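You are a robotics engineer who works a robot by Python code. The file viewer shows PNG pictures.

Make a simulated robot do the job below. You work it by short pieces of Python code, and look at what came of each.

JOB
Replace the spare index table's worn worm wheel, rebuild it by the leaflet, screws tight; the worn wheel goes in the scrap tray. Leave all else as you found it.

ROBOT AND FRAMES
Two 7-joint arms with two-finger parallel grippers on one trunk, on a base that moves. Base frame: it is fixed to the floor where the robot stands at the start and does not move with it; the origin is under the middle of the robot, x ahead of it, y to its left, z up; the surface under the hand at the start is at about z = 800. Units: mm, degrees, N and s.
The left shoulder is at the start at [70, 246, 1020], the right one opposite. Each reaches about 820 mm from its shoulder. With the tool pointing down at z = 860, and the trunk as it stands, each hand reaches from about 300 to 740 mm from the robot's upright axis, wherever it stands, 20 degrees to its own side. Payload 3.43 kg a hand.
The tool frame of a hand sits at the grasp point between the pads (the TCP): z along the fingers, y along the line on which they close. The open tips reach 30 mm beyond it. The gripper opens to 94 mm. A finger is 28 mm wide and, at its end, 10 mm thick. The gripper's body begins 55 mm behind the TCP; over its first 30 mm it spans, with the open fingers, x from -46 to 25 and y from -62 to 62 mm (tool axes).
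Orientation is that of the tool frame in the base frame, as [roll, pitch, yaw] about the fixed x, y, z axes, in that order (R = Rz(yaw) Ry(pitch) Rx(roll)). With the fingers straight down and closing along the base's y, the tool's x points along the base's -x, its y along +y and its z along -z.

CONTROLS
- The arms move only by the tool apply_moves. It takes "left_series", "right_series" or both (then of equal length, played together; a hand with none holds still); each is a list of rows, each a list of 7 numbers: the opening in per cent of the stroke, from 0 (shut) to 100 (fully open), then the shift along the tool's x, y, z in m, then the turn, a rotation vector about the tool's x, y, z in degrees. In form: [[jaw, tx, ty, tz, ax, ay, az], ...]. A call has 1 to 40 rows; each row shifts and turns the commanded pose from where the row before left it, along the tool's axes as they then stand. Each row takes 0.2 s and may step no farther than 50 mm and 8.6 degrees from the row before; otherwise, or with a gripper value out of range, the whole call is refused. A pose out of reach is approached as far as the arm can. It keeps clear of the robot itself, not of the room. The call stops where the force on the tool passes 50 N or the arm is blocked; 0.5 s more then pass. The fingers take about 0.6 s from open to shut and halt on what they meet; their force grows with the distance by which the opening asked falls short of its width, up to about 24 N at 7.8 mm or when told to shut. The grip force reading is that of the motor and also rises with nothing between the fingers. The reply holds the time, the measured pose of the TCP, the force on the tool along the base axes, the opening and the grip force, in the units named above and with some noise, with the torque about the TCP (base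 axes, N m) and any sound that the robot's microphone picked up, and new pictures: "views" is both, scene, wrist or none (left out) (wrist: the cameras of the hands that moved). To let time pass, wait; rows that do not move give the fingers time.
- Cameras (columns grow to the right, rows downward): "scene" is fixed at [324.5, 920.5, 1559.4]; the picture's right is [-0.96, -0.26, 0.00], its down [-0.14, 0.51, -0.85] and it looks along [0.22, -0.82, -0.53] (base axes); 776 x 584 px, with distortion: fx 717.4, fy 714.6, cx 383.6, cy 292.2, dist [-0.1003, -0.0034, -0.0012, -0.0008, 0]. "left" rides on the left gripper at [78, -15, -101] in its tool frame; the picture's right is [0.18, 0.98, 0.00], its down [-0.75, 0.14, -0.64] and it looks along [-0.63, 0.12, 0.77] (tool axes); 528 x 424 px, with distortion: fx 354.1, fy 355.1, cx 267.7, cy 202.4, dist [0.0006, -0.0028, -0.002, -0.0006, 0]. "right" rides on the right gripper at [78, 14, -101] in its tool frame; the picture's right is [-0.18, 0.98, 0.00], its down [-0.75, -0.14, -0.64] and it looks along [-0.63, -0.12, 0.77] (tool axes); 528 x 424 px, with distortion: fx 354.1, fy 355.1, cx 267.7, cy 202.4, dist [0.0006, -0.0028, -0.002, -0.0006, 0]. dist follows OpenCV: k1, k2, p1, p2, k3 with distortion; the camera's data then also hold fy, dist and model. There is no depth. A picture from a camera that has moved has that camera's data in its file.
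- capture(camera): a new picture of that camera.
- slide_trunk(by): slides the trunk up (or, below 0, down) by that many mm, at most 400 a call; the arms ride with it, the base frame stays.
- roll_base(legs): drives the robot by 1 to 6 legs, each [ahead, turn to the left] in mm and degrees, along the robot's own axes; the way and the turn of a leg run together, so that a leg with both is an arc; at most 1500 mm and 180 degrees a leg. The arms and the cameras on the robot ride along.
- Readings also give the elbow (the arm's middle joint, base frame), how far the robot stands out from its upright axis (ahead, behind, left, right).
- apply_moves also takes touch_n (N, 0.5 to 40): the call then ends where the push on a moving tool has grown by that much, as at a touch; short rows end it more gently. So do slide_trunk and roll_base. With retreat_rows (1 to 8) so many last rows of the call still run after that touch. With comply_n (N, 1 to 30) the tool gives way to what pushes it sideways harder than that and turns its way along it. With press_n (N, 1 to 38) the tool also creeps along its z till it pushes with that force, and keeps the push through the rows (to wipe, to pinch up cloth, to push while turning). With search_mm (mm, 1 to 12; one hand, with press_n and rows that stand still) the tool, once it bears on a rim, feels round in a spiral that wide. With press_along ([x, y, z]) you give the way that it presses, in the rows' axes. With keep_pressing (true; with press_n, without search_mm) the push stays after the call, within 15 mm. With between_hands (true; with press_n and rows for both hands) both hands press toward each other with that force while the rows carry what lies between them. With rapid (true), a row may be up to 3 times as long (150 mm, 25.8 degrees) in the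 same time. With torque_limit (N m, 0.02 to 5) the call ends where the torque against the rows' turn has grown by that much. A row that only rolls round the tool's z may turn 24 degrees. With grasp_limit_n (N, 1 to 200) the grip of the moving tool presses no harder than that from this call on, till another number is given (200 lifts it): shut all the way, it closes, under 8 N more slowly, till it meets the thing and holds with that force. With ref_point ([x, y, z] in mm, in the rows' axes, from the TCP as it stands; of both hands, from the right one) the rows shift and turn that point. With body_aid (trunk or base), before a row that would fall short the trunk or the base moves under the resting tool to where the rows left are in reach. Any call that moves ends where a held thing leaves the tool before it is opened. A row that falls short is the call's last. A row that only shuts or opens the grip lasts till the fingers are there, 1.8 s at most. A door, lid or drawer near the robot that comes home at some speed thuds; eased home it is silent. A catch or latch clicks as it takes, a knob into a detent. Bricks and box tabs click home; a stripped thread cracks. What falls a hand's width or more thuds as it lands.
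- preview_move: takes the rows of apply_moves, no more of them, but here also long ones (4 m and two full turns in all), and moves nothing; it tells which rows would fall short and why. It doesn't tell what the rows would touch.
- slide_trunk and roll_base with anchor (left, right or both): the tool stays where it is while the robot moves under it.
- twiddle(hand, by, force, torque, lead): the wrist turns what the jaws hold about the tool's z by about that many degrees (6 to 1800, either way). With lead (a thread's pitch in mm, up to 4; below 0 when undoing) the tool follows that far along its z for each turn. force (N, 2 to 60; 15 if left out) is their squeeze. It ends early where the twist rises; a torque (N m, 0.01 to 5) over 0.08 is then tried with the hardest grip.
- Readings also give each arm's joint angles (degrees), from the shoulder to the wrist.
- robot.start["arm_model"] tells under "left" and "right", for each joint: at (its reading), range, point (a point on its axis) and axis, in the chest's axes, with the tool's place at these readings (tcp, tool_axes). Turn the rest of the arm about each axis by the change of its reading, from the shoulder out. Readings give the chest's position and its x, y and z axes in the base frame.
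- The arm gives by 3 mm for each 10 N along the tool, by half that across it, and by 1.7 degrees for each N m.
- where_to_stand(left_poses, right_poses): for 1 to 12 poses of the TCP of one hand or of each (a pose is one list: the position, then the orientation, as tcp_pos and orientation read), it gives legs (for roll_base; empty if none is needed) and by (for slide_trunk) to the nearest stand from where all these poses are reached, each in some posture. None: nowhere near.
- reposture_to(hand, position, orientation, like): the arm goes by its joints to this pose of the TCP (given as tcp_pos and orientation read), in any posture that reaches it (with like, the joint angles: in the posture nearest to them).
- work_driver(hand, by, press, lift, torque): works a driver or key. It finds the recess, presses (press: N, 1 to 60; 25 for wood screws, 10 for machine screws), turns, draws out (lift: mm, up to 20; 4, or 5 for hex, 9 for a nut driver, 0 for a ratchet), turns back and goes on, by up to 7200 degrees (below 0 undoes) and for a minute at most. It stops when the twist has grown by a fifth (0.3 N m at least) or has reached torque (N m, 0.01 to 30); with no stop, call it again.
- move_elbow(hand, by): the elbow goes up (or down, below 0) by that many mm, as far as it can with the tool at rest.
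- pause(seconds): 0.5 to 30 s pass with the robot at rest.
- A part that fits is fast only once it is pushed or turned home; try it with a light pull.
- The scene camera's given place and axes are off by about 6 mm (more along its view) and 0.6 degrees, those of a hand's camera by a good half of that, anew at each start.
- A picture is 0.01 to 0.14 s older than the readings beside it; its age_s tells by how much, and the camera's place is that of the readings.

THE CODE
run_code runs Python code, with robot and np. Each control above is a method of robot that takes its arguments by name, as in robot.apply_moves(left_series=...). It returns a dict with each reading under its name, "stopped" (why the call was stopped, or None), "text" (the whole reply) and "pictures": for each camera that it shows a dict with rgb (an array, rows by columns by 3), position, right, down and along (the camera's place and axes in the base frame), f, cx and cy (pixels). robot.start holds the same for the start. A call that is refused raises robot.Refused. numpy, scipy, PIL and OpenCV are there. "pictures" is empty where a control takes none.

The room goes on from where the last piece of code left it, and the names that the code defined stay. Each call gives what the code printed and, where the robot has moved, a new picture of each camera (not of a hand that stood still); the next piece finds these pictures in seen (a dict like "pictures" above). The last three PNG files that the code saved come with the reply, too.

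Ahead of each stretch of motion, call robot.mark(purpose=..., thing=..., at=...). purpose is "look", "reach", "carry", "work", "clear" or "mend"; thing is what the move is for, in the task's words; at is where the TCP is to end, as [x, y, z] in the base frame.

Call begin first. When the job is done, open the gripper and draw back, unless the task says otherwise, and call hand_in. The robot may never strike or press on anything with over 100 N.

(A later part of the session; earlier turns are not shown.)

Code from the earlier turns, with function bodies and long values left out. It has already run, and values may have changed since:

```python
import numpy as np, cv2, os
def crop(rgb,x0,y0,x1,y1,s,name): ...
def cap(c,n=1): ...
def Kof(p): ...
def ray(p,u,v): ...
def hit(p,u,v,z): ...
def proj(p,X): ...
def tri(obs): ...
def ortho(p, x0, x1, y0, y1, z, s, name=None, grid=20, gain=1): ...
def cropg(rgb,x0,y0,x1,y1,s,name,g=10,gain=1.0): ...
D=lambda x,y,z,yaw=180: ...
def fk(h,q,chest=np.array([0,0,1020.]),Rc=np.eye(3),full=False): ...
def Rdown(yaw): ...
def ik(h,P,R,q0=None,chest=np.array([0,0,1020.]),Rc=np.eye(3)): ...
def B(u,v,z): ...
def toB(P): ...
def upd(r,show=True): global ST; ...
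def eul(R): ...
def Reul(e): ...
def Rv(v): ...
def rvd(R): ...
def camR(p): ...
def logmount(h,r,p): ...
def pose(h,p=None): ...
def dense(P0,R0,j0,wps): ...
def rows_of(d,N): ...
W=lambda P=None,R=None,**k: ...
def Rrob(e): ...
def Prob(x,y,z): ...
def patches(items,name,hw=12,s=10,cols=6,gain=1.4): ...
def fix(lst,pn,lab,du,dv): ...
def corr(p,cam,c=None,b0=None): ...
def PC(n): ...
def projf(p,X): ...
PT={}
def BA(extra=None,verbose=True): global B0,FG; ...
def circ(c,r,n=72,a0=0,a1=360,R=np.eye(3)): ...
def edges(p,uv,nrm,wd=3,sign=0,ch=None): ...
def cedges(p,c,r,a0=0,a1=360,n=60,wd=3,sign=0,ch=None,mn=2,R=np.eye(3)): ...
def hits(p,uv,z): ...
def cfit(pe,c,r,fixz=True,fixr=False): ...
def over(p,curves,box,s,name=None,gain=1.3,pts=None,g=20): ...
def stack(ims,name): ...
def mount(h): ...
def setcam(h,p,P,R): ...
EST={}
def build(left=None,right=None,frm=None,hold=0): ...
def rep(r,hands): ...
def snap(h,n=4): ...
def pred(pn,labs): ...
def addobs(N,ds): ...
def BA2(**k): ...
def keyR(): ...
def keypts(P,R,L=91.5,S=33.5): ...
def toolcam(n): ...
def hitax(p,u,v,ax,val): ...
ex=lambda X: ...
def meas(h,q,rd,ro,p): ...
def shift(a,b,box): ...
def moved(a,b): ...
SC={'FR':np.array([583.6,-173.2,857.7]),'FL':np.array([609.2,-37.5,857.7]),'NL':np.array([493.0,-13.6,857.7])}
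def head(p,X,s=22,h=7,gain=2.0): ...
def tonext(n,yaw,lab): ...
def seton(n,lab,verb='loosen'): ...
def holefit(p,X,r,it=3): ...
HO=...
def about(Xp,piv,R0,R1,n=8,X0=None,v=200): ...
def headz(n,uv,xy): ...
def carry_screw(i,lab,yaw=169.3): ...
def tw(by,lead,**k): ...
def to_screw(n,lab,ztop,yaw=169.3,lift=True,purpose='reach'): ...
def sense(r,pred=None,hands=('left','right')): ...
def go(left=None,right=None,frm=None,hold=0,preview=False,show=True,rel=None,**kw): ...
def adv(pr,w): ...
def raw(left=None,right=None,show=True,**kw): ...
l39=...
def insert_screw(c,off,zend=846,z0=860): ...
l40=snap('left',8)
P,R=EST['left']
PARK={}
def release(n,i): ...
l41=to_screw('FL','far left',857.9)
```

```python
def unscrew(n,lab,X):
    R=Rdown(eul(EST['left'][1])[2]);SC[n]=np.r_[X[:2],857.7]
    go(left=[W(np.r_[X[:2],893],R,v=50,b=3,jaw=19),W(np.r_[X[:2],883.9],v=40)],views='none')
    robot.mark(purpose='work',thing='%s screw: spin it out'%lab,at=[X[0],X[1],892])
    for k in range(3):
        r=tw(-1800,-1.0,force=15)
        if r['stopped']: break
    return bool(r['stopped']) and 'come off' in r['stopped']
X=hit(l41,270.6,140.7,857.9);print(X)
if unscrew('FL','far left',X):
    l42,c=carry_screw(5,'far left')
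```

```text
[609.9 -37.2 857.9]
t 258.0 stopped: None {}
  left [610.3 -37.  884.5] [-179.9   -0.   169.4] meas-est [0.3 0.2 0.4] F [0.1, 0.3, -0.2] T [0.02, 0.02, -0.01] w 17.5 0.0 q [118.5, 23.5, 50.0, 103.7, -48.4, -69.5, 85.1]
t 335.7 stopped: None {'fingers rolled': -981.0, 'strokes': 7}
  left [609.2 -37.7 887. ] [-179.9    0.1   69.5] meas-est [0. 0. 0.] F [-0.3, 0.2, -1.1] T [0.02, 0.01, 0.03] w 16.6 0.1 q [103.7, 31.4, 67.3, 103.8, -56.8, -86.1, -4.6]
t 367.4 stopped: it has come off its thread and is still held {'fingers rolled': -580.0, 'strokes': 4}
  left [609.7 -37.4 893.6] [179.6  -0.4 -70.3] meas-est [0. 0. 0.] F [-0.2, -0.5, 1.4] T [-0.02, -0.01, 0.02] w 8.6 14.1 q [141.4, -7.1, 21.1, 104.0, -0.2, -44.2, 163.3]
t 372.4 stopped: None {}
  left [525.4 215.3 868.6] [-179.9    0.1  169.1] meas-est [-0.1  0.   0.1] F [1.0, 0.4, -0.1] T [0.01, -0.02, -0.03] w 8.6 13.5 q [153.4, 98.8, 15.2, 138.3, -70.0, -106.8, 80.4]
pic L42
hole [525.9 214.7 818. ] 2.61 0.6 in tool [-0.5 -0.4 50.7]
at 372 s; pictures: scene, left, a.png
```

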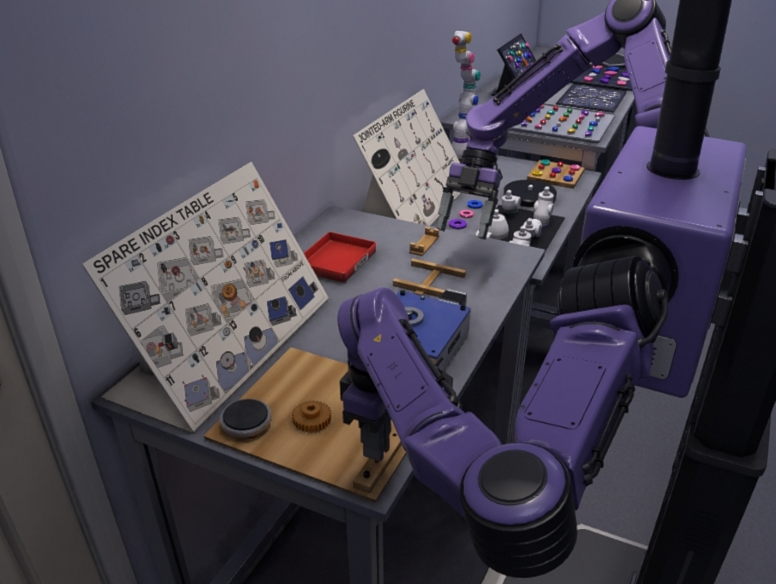

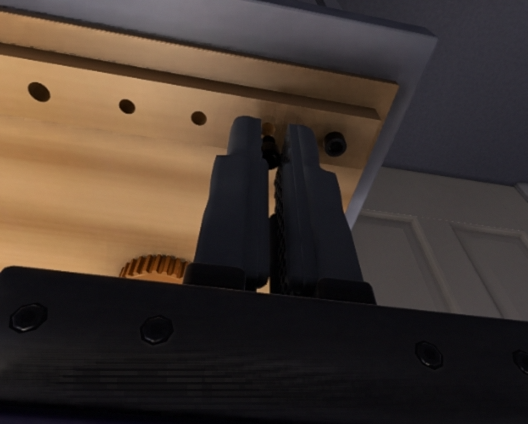

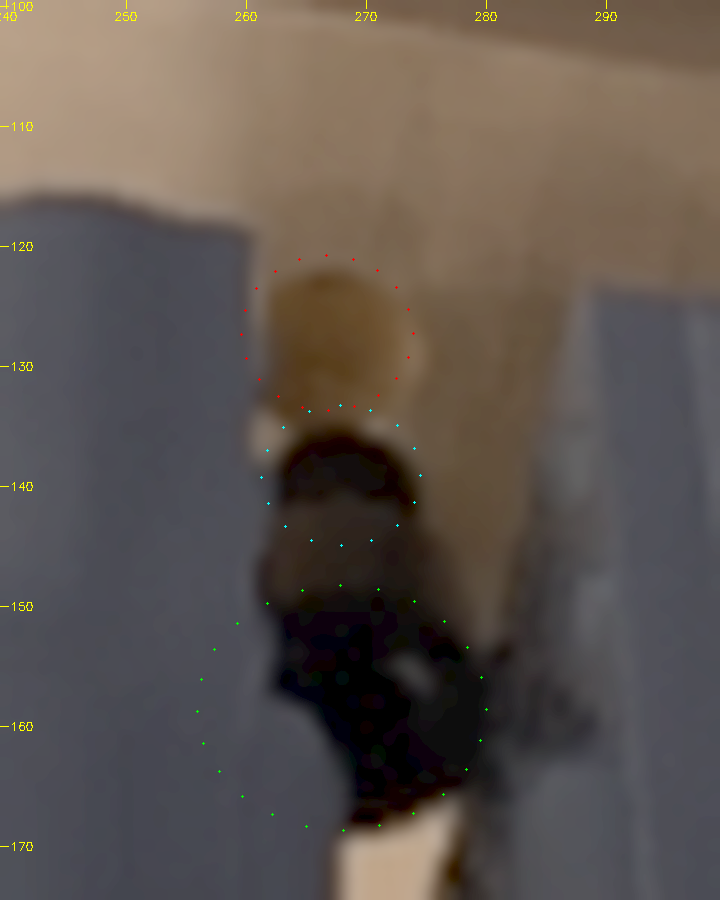

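```python
z=insert_screw(hit(l42,267.6,128.3,818),(-.1,0))
if z<851.5:
    release('FL',5);l43=to_screw('FR','far right',858.0)
```

```text
t 374.3 stopped: stopped in row 7 (left hand): the force on the tool changed by as much as was asked; the commanded pose now lies on the row's line, as far along as the tool got {'stopped in row 7 (left hand)': "the force on the tool changed by as much as was asked; the commanded pose now lies on the row's line, as far along as the tool got"}
  left [526.5 215.6 849.2] [-180.     0.   169.3] meas-est [0. 0. 0.] F [1.3, -1.0, 0.5] T [0.0, -0.02, -0.03] w 8.6 13.8 q [139.2, 92.5, 24.4, 137.1, -74.3, -96.3, 77.3]
t 378.4 stopped: None {}
  left [ 583.5 -174.   899.5] [179.9  -0.1 169.3] meas-est [-0.  -0.1 -0.1] F [-0.5, -0.4, -0.1] T [-0.01, 0.0, 0.0] w 19.3 0.1 q [112.8, 1.4, 59.0, 84.3, -39.8, -76.7, 92.8]
pic L43
px [[269.6 137.2]] elbow [514.7, 124.7, 1218.4]
at 378 s; pictures: scene, left, a.png
```

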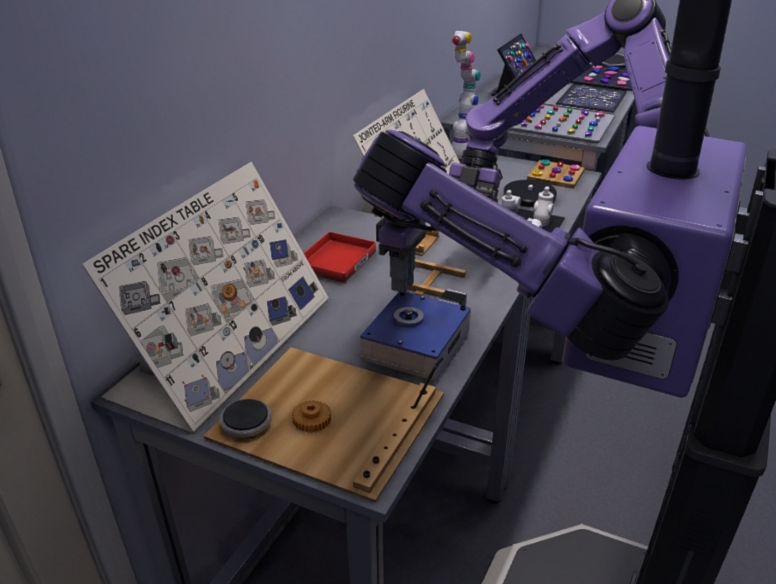

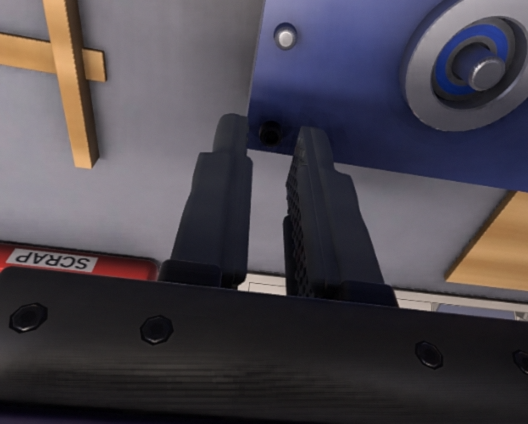

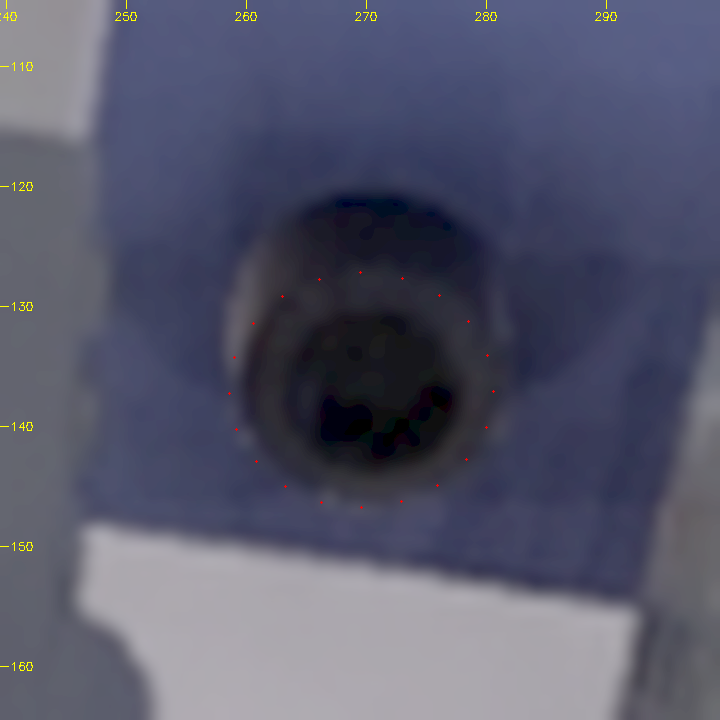

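```python
X=hit(l43,270.4,136.6,858.0);print(X)
if unscrew('FR','far right',X):
    l44,c=carry_screw(4,'far right')
```

```text
[ 583.3 -172.9  858. ]
t 379.3 stopped: None {}
  left [ 583.7 -172.8  884.5] [179.9  -0.  169.3] meas-est [0.2 0.  0.4] F [-0.4, 0.2, -0.9] T [-0.02, -0.01, 0.01] w 18.2 0.1 q [111.0, 1.3, 58.7, 84.1, -41.9, -75.6, 93.0]
t 452.6 stopped: None {'fingers rolled': -981.0, 'strokes': 6}
  left [ 583.1 -172.7  885.6] [ 179.2   -0.2 -110. ] meas-est [0. 0. 0.] F [-0.8, -0.5, -0.4] T [0.0, 0.02, -0.01] w 16.8 0.0 q [128.5, -14.2, 37.3, 83.9, -10.9, -58.6, 150.3]
t 485.0 stopped: it has come off its thread and is still held {'fingers rolled': -360.0, 'strokes': 3}
  left [ 584.  -173.3  891.7] [ 178.9   -0.1 -109.7] meas-est [0. 0. 0.] F [0.3, -0.1, -1.0] T [0.05, 0.0, 0.01] w 8.8 13.6 q [129.1, -14.1, 37.5, 83.5, -9.8, -59.9, 150.4]
t 489.0 stopped: None {}
  left [520.7 186.3 868.4] [-179.8   -0.2  169.5] meas-est [0.  0.1 0. ] F [-0.2, -0.4, 0.0] T [-0.04, 0.04, 0.0] w 8.8 13.4 q [158.4, 63.0, 4.2, 139.2, -67.8, -68.9, 74.9]
pic L44
hole [520.9 185.4 818. ] 3.2 0.45 in tool [-0.5 -0.7 50.4]
at 489 s; pictures: scene, left, a.png
```

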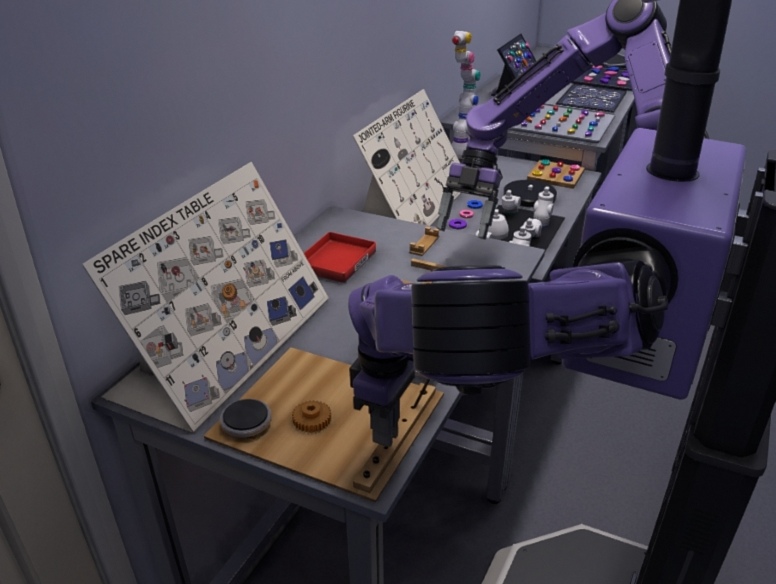

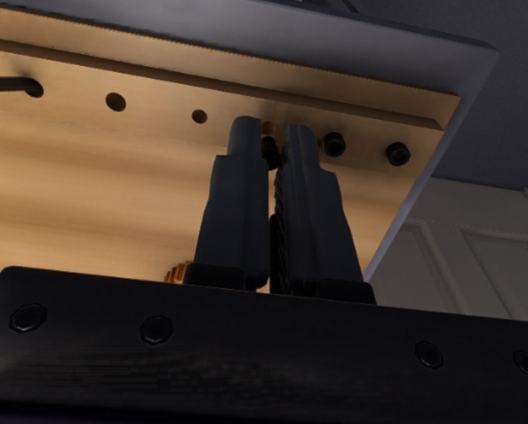

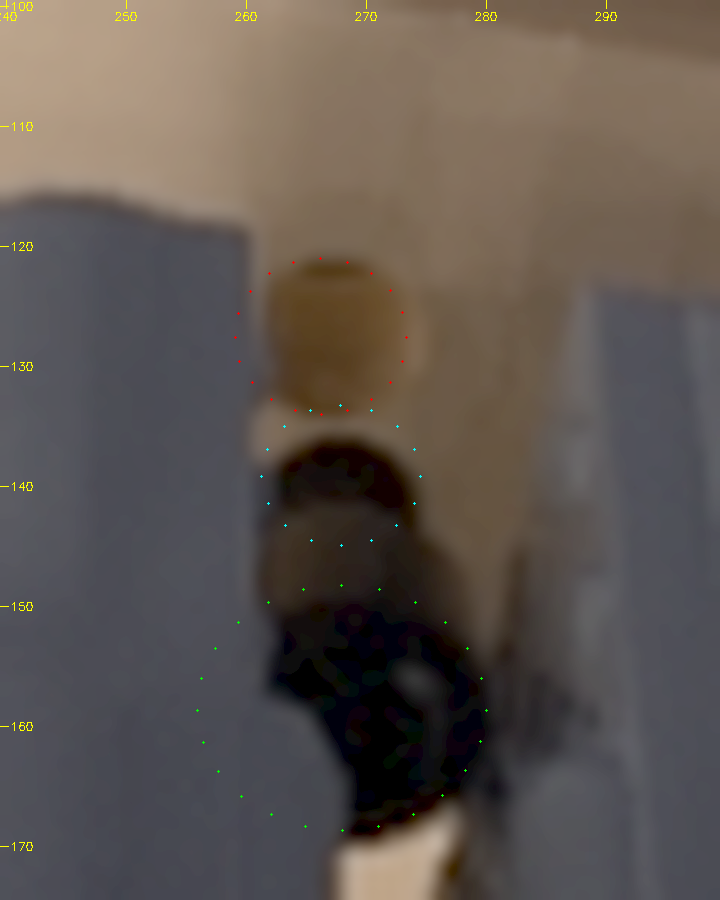

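```python
z=insert_screw(hit(l44,267.3,127.4,818),(-.4,0))
if z<851.5:
    release('FR',4);l45=to_screw('NR','near right',857.9)
    r21=snap('right',8)
    cropg(l45['rgb'],100,60,400,300,4,'b.png',20,1.6)
```

```text
t 491.1 stopped: stopped in row 7 (left hand): the force on the tool changed by as much as was asked; the commanded pose now lies on the row's line, as far along as the tool got {'stopped in row 7 (left hand)': "the force on the tool changed by as much as was asked; the commanded pose now lies on the row's line, as far along as the tool got"}
  left [520.4 186.2 849.2] [-180.     0.3  169.4] meas-est [0. 0. 0.] F [0.2, 0.1, -0.7] T [0.0, 0.0, 0.04] w 8.8 13.2 q [153.2, 62.2, 5.5, 138.6, -72.8, -65.5, 76.2]
t 495.0 stopped: None {}
  left [ 466.4 -151.5  897.8] [179.9  -0.  169. ] meas-est [0. 0. 0.] F [0.5, 0.6, -1.1] T [-0.02, 0.0, 0.0] w 18.8 0.1 q [132.2, -4.4, 53.5, 108.2, -34.3, -56.3, 97.8]
pic L45
px [[267.  141.4]] elbow [461.4, 108.3, 1297.4]
pic R21
at 495 s; pictures: scene, left, a.png, b.png
```

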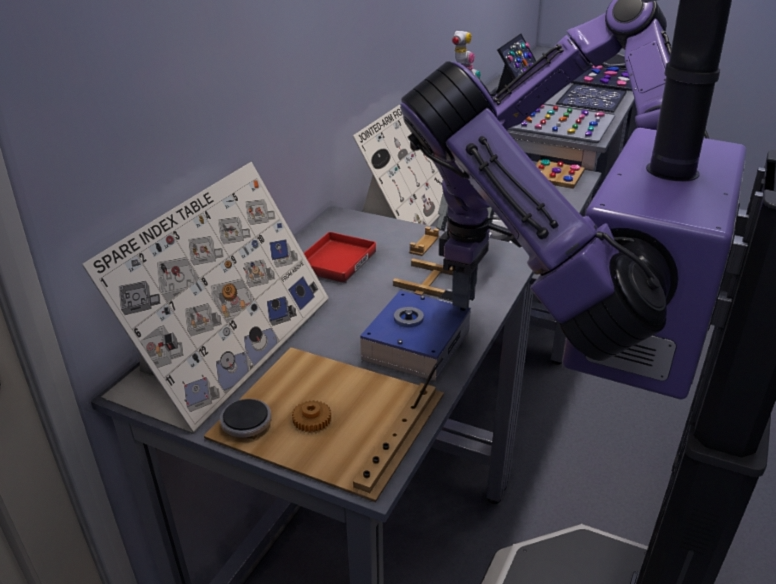

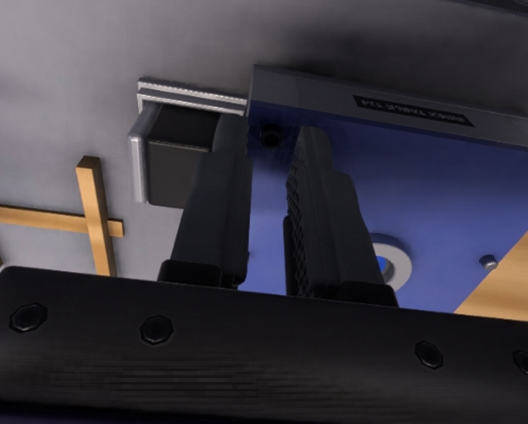

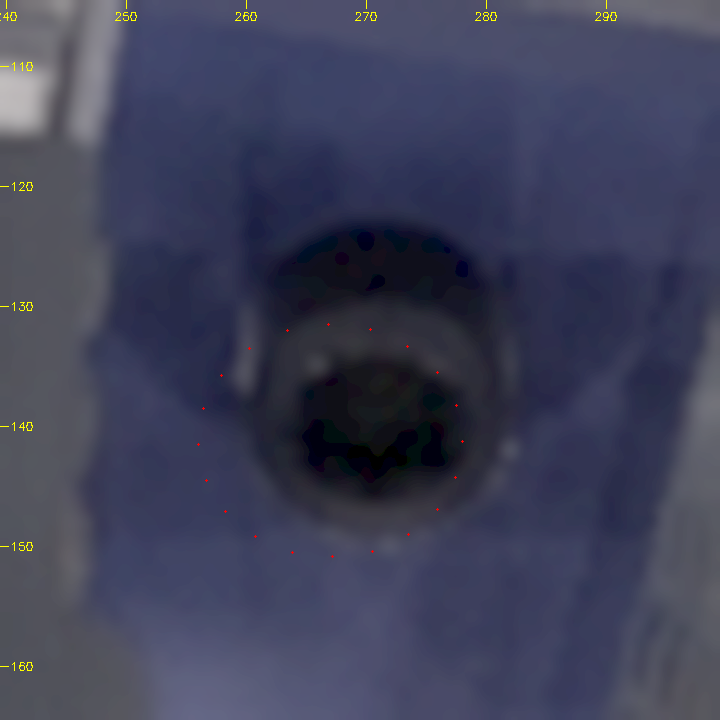

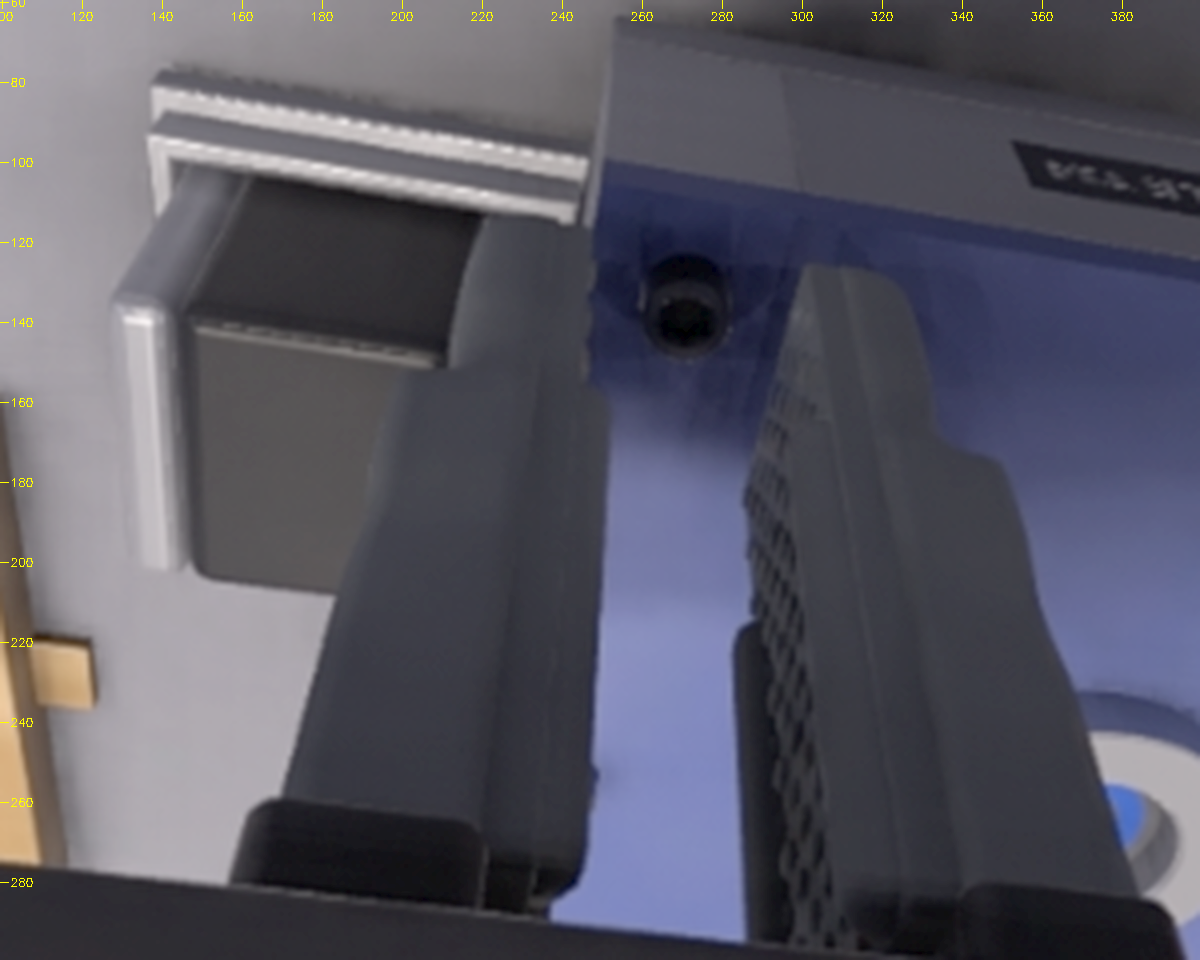

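```python
r0=PC('R0')
for a,b in(((147.5,141),(419.5,14)),((148,204),(408,61.5))):
    X,res=tri([(l45,*a),(r0,*b)]);print(toB(X),res)
zt=X[2];print('near-left of end cap',toB(hit(r0,465,13.5,zt)),'screw',toB(SC['NR']))
X=hit(l45,270.9,139.2,857.9);print(X,toB(X))
```

```text
[ 505.1 -116.4  844.1] [array([-0.1, -0.2]), array([0. , 0.1])]
[ 543.4 -117.1  845.9] [array([0.3, 0.5]), array([-0.2, -0.3])]
near-left of end cap [504.2 -78.8 845.9] screw [487.8 -62.4 857.7]
[ 466.7 -150.2  857.9] [486.5 -60.9 857.9]
at 495 s; pictures: none, as the robot has not moved
```

```python
if unscrew('NR','near right',X):
    l46,c=carry_screw(3,'near right')
```

```text
t 496.0 stopped: None {}
  left [ 466.7 -150.6  884.5] [180.   0. 169.] meas-est [-0.  -0.3  0.4] F [-0.3, -0.1, 0.2] T [-0.01, -0.02, -0.02] w 18.8 0.0 q [131.2, -5.6, 52.2, 108.1, -35.8, -54.1, 97.7]
t 559.1 stopped: None {'fingers rolled': -703.0, 'strokes': 5}
  left [ 466.6 -150.7  886.1] [-179.9   -0.4  -28.9] meas-est [0. 0. 0.] F [0.0, -0.2, -0.1] T [0.02, -0.02, 0.0] w 16.6 0.1 q [82.5, 12.8, 89.4, 108.5, -62.7, -109.7, -65.8]
t 604.1 stopped: it has come off its thread and is still held {'fingers rolled': -800.0, 'strokes': 5}
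  left [ 467.2 -150.9  893. ] [ 179.8   -0.5 -128.9] meas-est [0. 0. 0.] F [0.1, 0.0, -0.3] T [0.01, -0.01, 0.04] w 8.9 15.8 q [139.5, -9.7, 48.7, 108.3, -22.6, -49.7, 148.7]
t 607.6 stopped: None {}
  left [513.7 156.4 869.6] [-179.9   -0.2  169.5] meas-est [0. 0. 0.] F [0.2, -0.2, 0.2] T [-0.01, -0.01, -0.01] w 8.9 15.4 q [147.7, 60.6, 16.2, 139.9, -68.5, -69.3, 82.2]
pic L46
hole [514.3 156.2 818. ] 2.46 0.14 in tool [-0.8 -0.1 51.6]
at 608 s; pictures: scene, left, a.png
```

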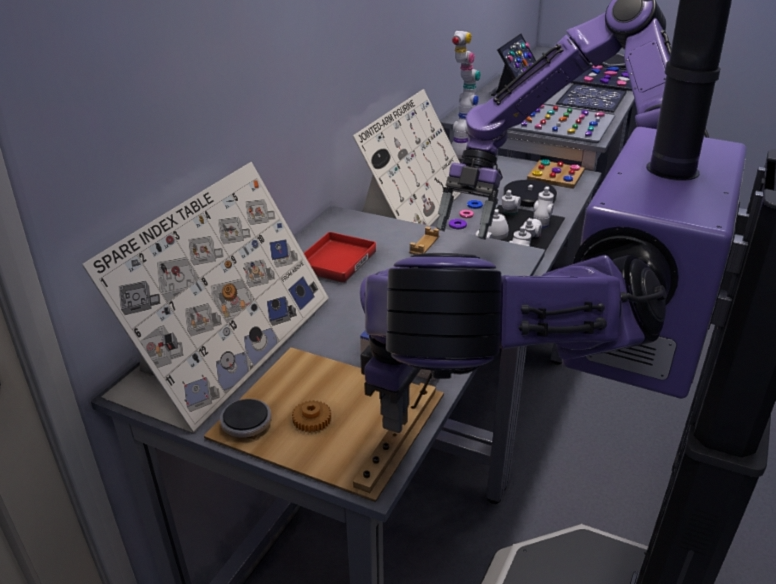

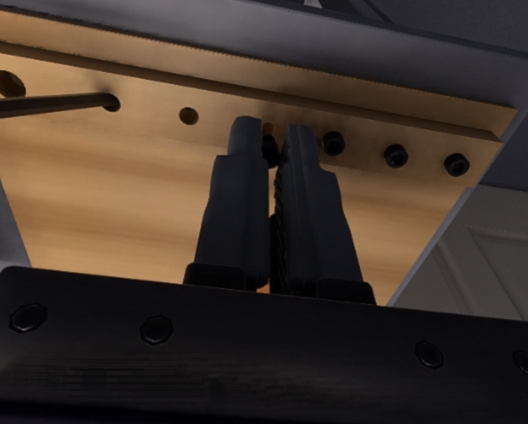

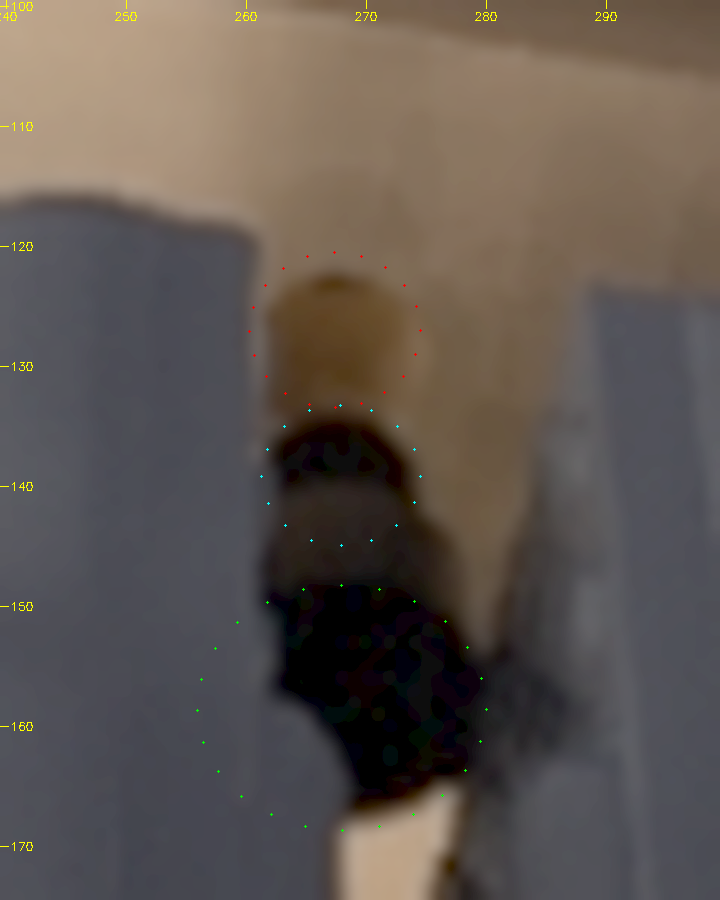

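```python
z=insert_screw(hit(l46,267.6,128.7,818),(.2,0))
if z<851.5:
    release('NR',3)
    AX=np.array([554.4,-96.8]);WN=tri([(PC('L27'),460,241),(PC('L33'),474,297.5),(PC('L32'),68,198),(PC('S1'),310.5,407.7)]);print('new wheel',WN);WN=WN[0]
    P,R=EST['left']
    lw=[W(P+[0,0,15],jaw=20,b=8),W(P+[8,0,75],b=35),W(np.r_[WN[:2],915],Rdown(169.3),jaw=50)]
    rw=[W(np.r_[AX,925],Rdown(259.3),jaw=80)]
    go(left=lw,right=rw,preview=True)
```

```text
t 609.0 stopped: stopped in row 4 (left hand): the force on the tool changed by as much as was asked; the commanded pose now lies on the row's line, as far along as the tool got {'stopped in row 4 (left hand)': "the force on the tool changed by as much as was asked; the commanded pose now lies on the row's line, as far along as the tool got"}
  left [516.1 156.1 860.3] [-179.9   -0.2  169.5] meas-est [0. 0. 0.] F [-0.3, -0.6, -1.1] T [-0.04, 0.0, 0.0] w 8.9 15.9 q [145.2, 59.5, 16.7, 138.9, -70.3, -67.4, 82.2]
at 609 s; pictures: scene, left
```

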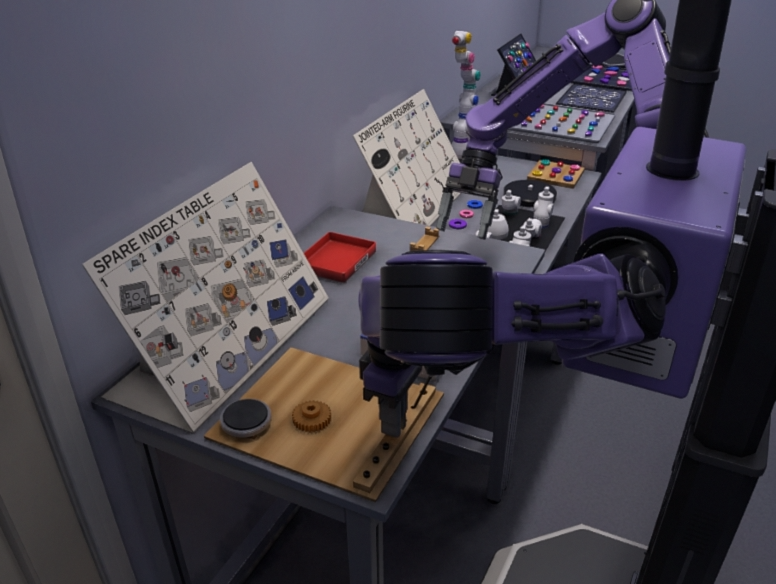

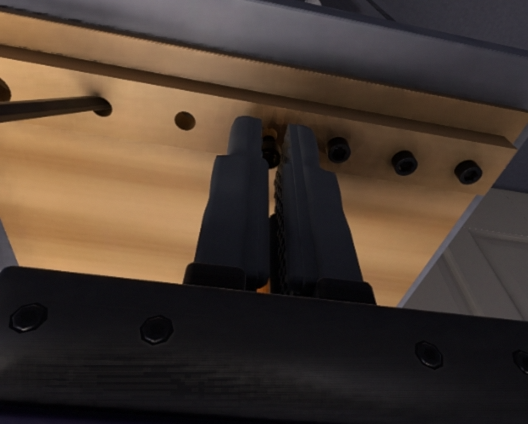

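```python
l47=snap('left',8);P,R=EST['left']
c2=holefit(l47,HO[2]+[0,0,1],4.1)[0];print(c2,c2+HO[3]-HO[2],R.T@(c2+HO[3]-HO[2]-P))
over(l47,[circ(c2+HO[3]-HO[2],3.3,16)],(240,110,300,180),12,'a.png',gain=2.2,g=10);
```

```text
pic L47
[508.2 121.7 819. ] [514.8 156.1 819. ] [ 1.1 -0.2 41.3]
at 609 s; pictures: a.png
```

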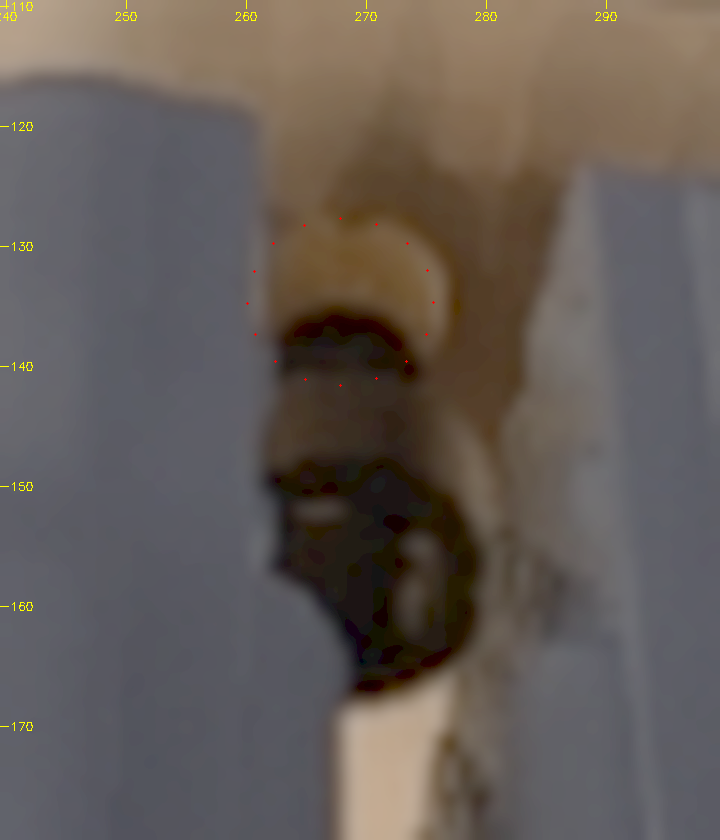

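```python
P,R=EST['left'];T=P+R@[1.8,.4,0]
r=go(left=[W(T+[0,0,.6],v=12,b=.3),W(np.r_[T[:2],846],v=12)],touch_n=3,views='none');z=EST['left'][0][2]
if z<852:
    release('NR',3)
    AX=np.array([554.4,-96.8]);WN=tri([(PC('L27'),460,241),(PC('L33'),474,297.5),(PC('L32'),68,198),(PC('S1'),310.5,407.7)]);print('new wheel',WN);WN=WN[0]
    P,R=EST['left']
    lw=[W(P+[0,0,15],jaw=20,b=8),W(P+[8,0,75],b=35),W(np.r_[WN[:2],915],Rdown(169.3),jaw=50)]
    rw=[W(np.r_[AX,925],Rdown(259.3),jaw=80)]
    go(left=lw,right=rw,preview=True)
```

```text
t 611.1 stopped: stopped in row 8 (left hand): the force on the tool changed by as much as was asked; the commanded pose now lies on the row's line, as far along as the tool got {'stopped in row 8 (left hand)': "the force on the tool changed by as much as was asked; the commanded pose now lies on the row's line, as far along as the tool got"}
  left [514.7 156.8 849.8] [179.8   0.3 169.5] meas-est [0. 0. 0.] F [0.8, 0.5, -0.1] T [0.05, -0.02, -0.01] w 8.8 16.1 q [143.4, 59.0, 16.2, 139.0, -73.6, -65.6, 83.2]
new wheel (array([652.2, 144. , 829.2]), [array([-0.4, -1. ]), array([ 0.3, -0.4]), array([-0.9,  0.8]), array([-0.2, -0.2])])
9 rows: every row is in reach
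at 611 s; pictures: scene, left
```

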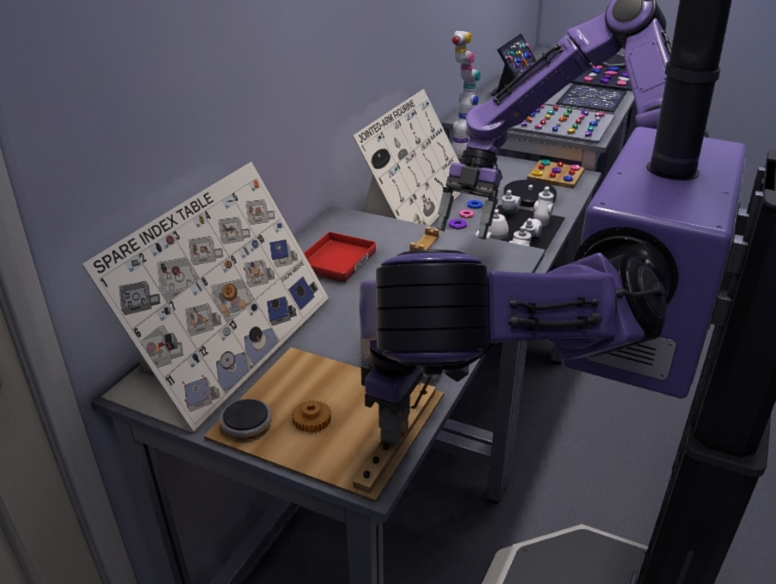

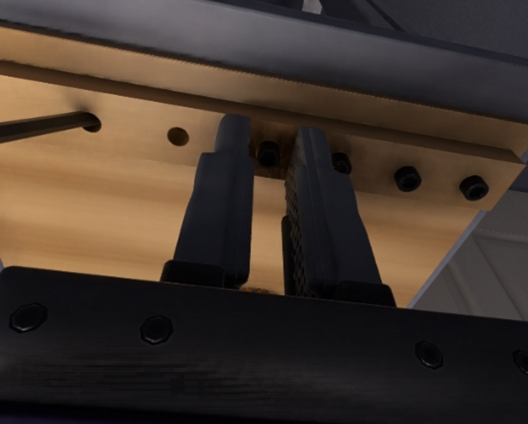

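```python
robot.mark(purpose='reach',thing='cover, by its boss (right hand)',at=[*AX,885])
r=go(left=lw,right=rw,views='none')
l48=snap('left',8);r22=snap('right',8);s14=snap('scene',8)
c=np.r_[AX,860.5];r_=26
for it in range(3):
    pe=[(p,cedges(p,c,r_,sign=-1,wd=4 if it==0 else 2.5,ch=(1,0,0))) for p in(r22,PC('L19'),PC('L29'),PC('L37'))];c,r_,sd=cfit(pe,c,r_,fixz=False)
print('boss',c,r_,sd);print('right only',cfit(pe[:1],c,r_))
u,v=projf(l48,WN)[0]
stack([over(r22,[circ(c,r_)],(190,20,350,180),5,g=20),over(l48,[],(u-80,v-80,u+80,v+80),5)],'a.png')
```

```text
t 614.4 stopped: None {}
  left [652.5 144.  915.9] [180.   -0.1 169.1] meas-est [ 0.1 -0.   0.2] F [0.2, -0.7, -0.3] T [0.01, -0.01, 0.02] w 46.9 0.1 q [136.6, 47.7, 30.8, 110.6, -46.4, -73.4, 62.7]
  right [554.2 -95.7 925.9] [-179.8   -0.1 -100.6] meas-est [-0.   0.2  0.1] F [-0.4, -0.9, 0.0] T [0.04, 0.02, -0.01] w 75.1 0.0 q [140.7, -7.4, 39.9, 100.9, -12.8, -54.5, -21.3]
pic L48
pic R22
pic S14
boss [553.8 -97.3 863.3] 25.82114938188224 0.3629168230277205
right only (array([553.6, -97.2, 863.3]), np.float64(25.75542742005972), np.float64(0.17273298435447984))
at 614 s; pictures: scene, right, left, a.png
```

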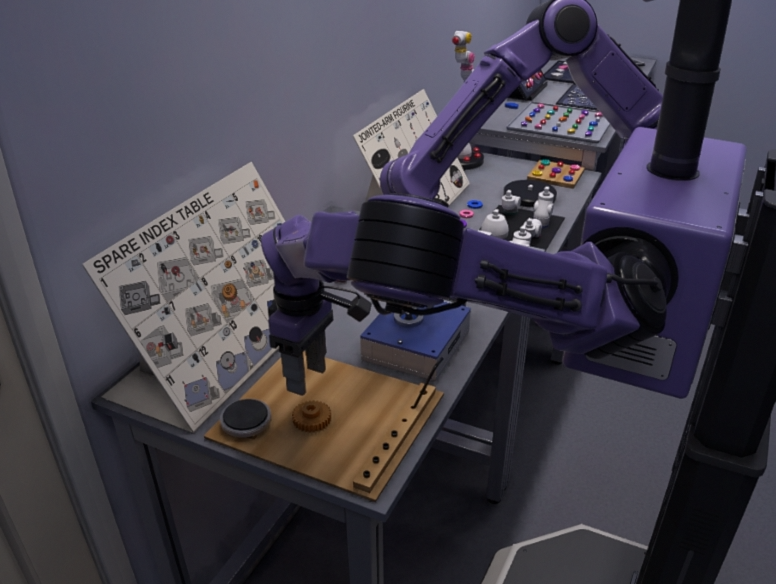

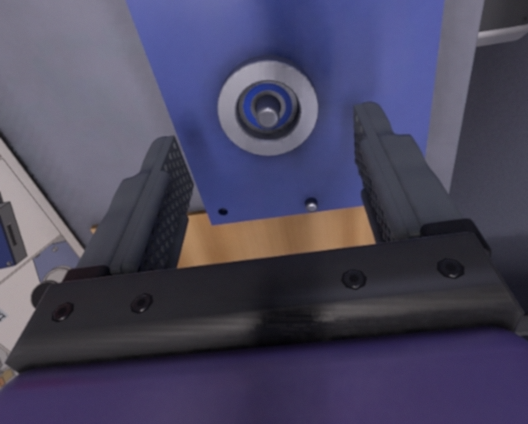

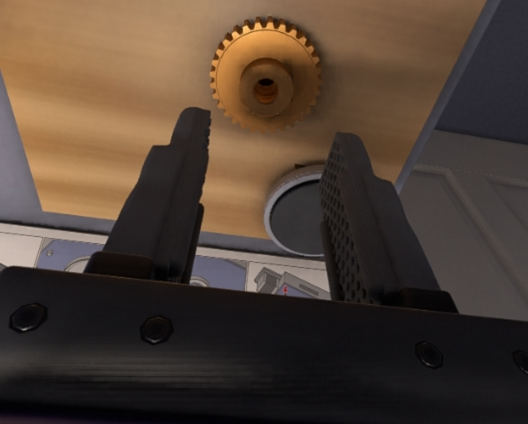

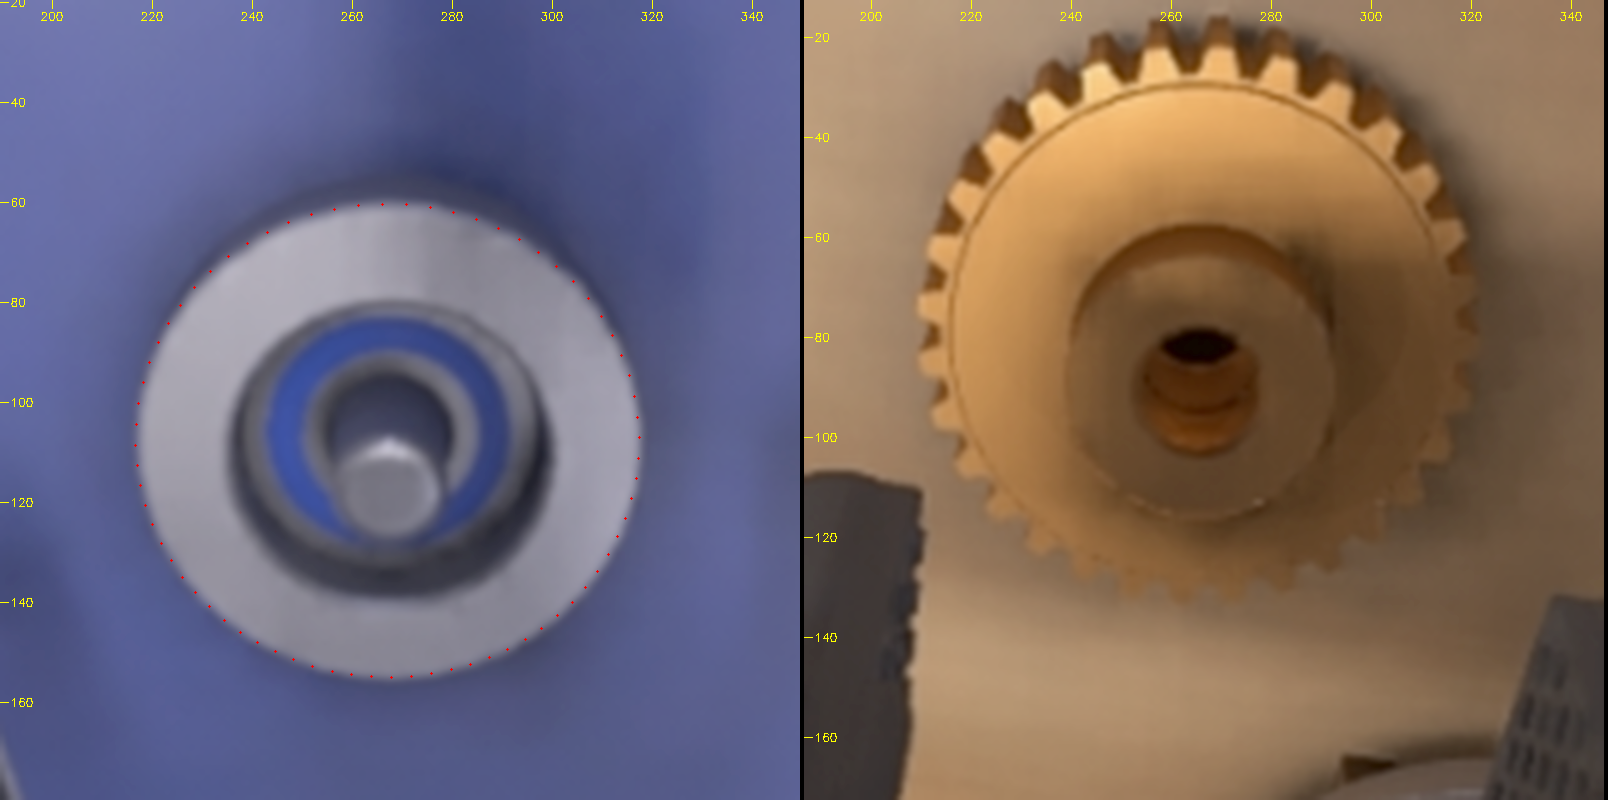

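```python
AX=np.array([553.7,-97.3]);R=Rdown(259.3)
r=go(right=[W(np.r_[AX,900],R,b=5,jaw=70),W(np.r_[AX,884.3],v=50)],views='none')
r23=snap('right',6);e=cedges(r23,np.r_[AX,863.3],25.8,sign=-1,ch=(1,0,0),wd=4);c,rr,sd=cfit([(r23,e)],np.r_[AX,863.3],25.8);P,R=EST['right'];print(c,rr,sd,R.T@(c-P))
d=R.T@(c-P)
r=raw(right=[[56,float(d[0]/1000),float(d[1]/1000),0,0,0,0],[56,0,0,0,0,0,0],[0,0,0,0,0,0,0],[0,0,0,0,0,0,0]],views='none')
r24=snap('right',8);COVER_GRIP=(EST['right'][0].copy(),EST['right'][1].copy())
robot.mark(purpose='carry',thing='cover to its rest',at=list(EST['right'][0]+[0,0,32]))
r=go(right=[W(EST['right'][0]+[0,0,32],v=16)],touch_n=12)
r25=snap('right',8);s15=snap('scene',8)
stack([over(r24,[],(130,40,410,280),3),over(r25,[],(130,40,410,280),3)],'a.png')
```

```text
t 615.6 stopped: None {}
  right [554.1 -97.5 884.3] [ 179.9    0.1 -100.9] meas-est [ 0.2 -0.1  0. ] F [-0.7, -1.4, -0.1] T [-0.01, -0.01, 0.0] w 66.0 0.1 q [136.1, -9.9, 37.2, 100.5, -15.7, -48.4, -22.3]
pic R23
[553.5 -97.4 863.3] 25.772834010020794 0.21588306096538257 [ 0.1  0.6 21. ]
t 617.0 stopped: None {}
  right [553.3 -97.6 884.3] [ 179.9    0.1 -100.9] meas-est [-0.2 -0.1 -0.1] F [0.1, -0.2, 0.7] T [-0.01, 0.14, -0.19] w 52.0 23.8 q [136.3, -10.0, 37.2, 100.8, -15.8, -48.2, -22.2]
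pic R24
t 619.8 stopped: None {}
  right [553.1 -97.6 916.4] [ 180.     0.2 -100.8] meas-est [-0.2 -0.   0.1] F [-0.1, 0.5, -3.8] T [-0.04, -0.08, 0.03] w 52.0 24.2 q [140.0, -7.5, 39.2, 101.6, -13.4, -52.6, -22.0]
pic R25
pic S15
at 620 s; pictures: scene, right, a.png
```

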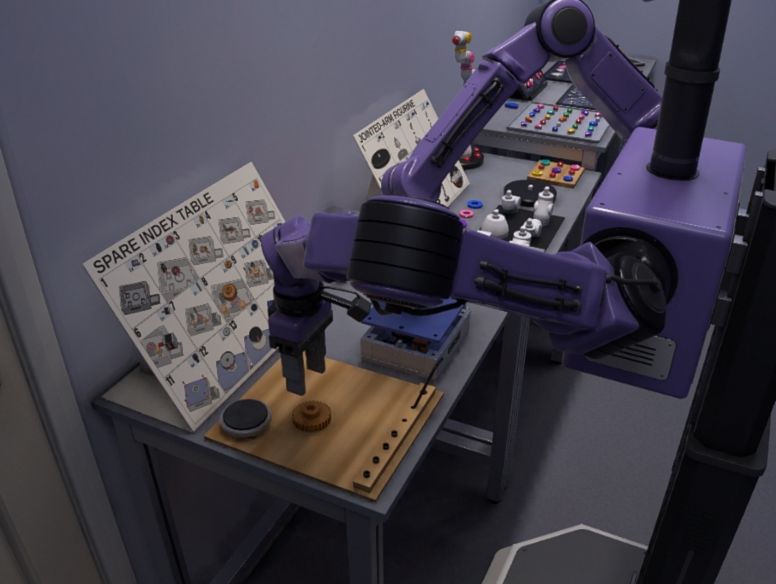

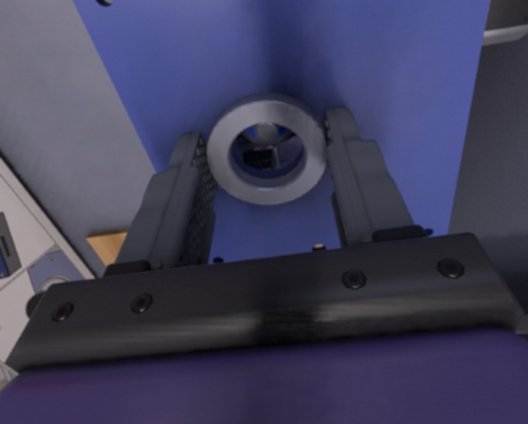

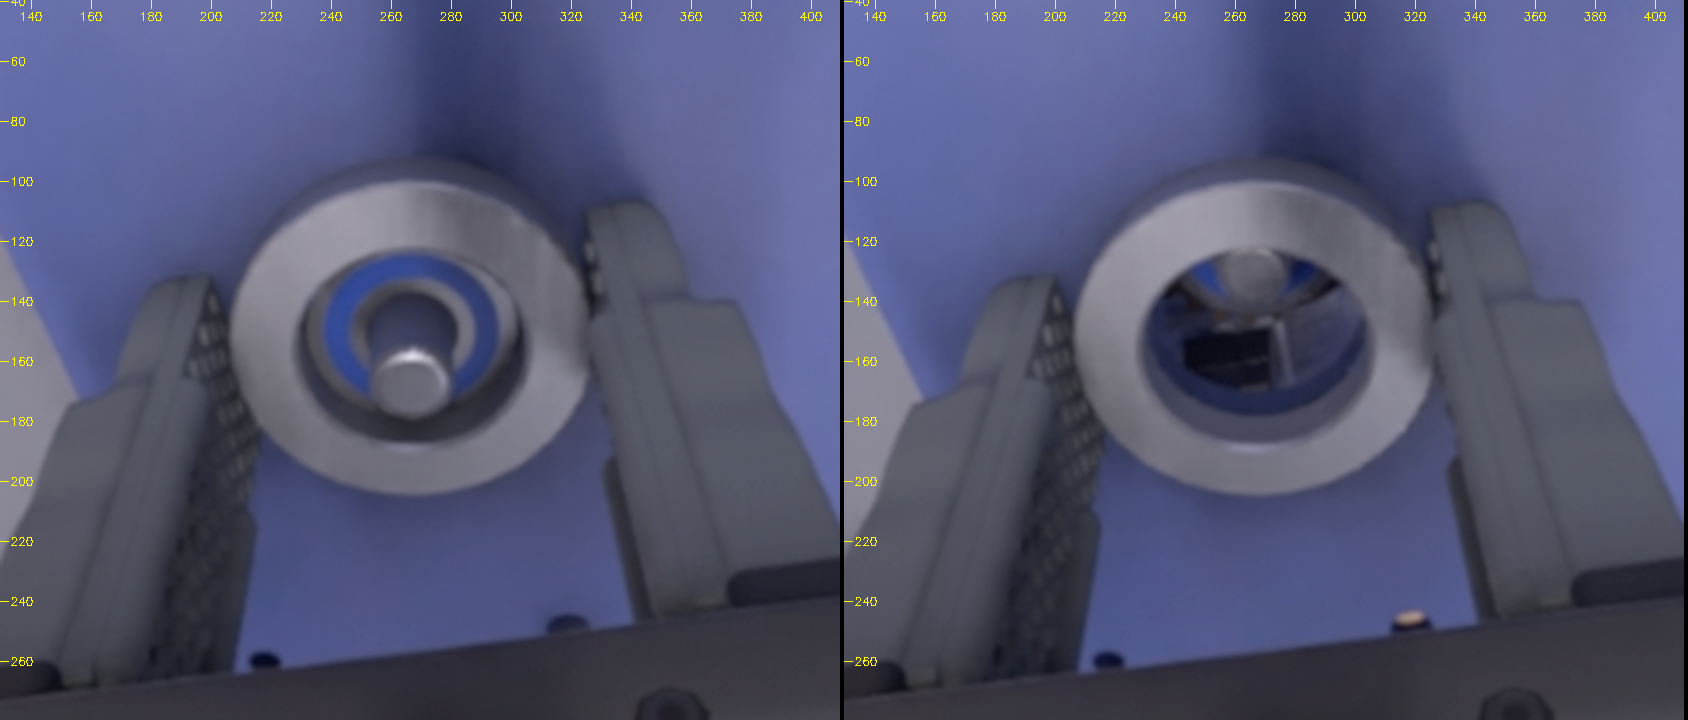

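```python
r0=PC('R0');r2=PC('R2')
print('cradle',[toB(hit(r0,*uv,803)) for uv in((224.5,151),(225.5,172.5))],[toB(hit(PC('R1'),*uv,803)) for uv in((326,86),(237,102))])
print('bracket',[toB(hit(PC('L45'),*uv,803)) for uv in((137.5,81),)],[toB(hit(r0,*uv,810)) for uv in((380,55),)])
print('rails',[toB(PT[n]) for n in('h2','h3','h4')])
print('cover corners',[toB(hit(PC('L43'),247,148,852.5)),toB(hit(PC('L41'),289,158,852.5)),toB(hit(PC('L33'),297,110,852.5)),toB(hit(PC('L45'),250,105,852.5))],'boss',toB([*AX,0]))
```

```text
cradle [array([ 665.1, -297.9,  803. ]), array([ 697., -299.,  803.])] [array([ 666.4, -297.9,  803. ]), array([ 664.4, -396.5,  803. ])]
bracket [array([ 495.1, -131.5,  803. ])] [array([ 549.1, -132.7,  810. ])]
rails [array([ 670.8, -159.2,  814.5]), array([ 551.6, -259.4,  813.6]), array([ 670.9, -259.1,  814.1])]
cover corners [array([615.9, -70.4, 852.5]), array([616.6,  87.4, 852.5]), array([476.6,  86.8, 852.5]), array([475.3, -71.7, 852.5])] boss [562.1   7.2   0. ]
at 620 s; pictures: none, as the robot has not moved
```

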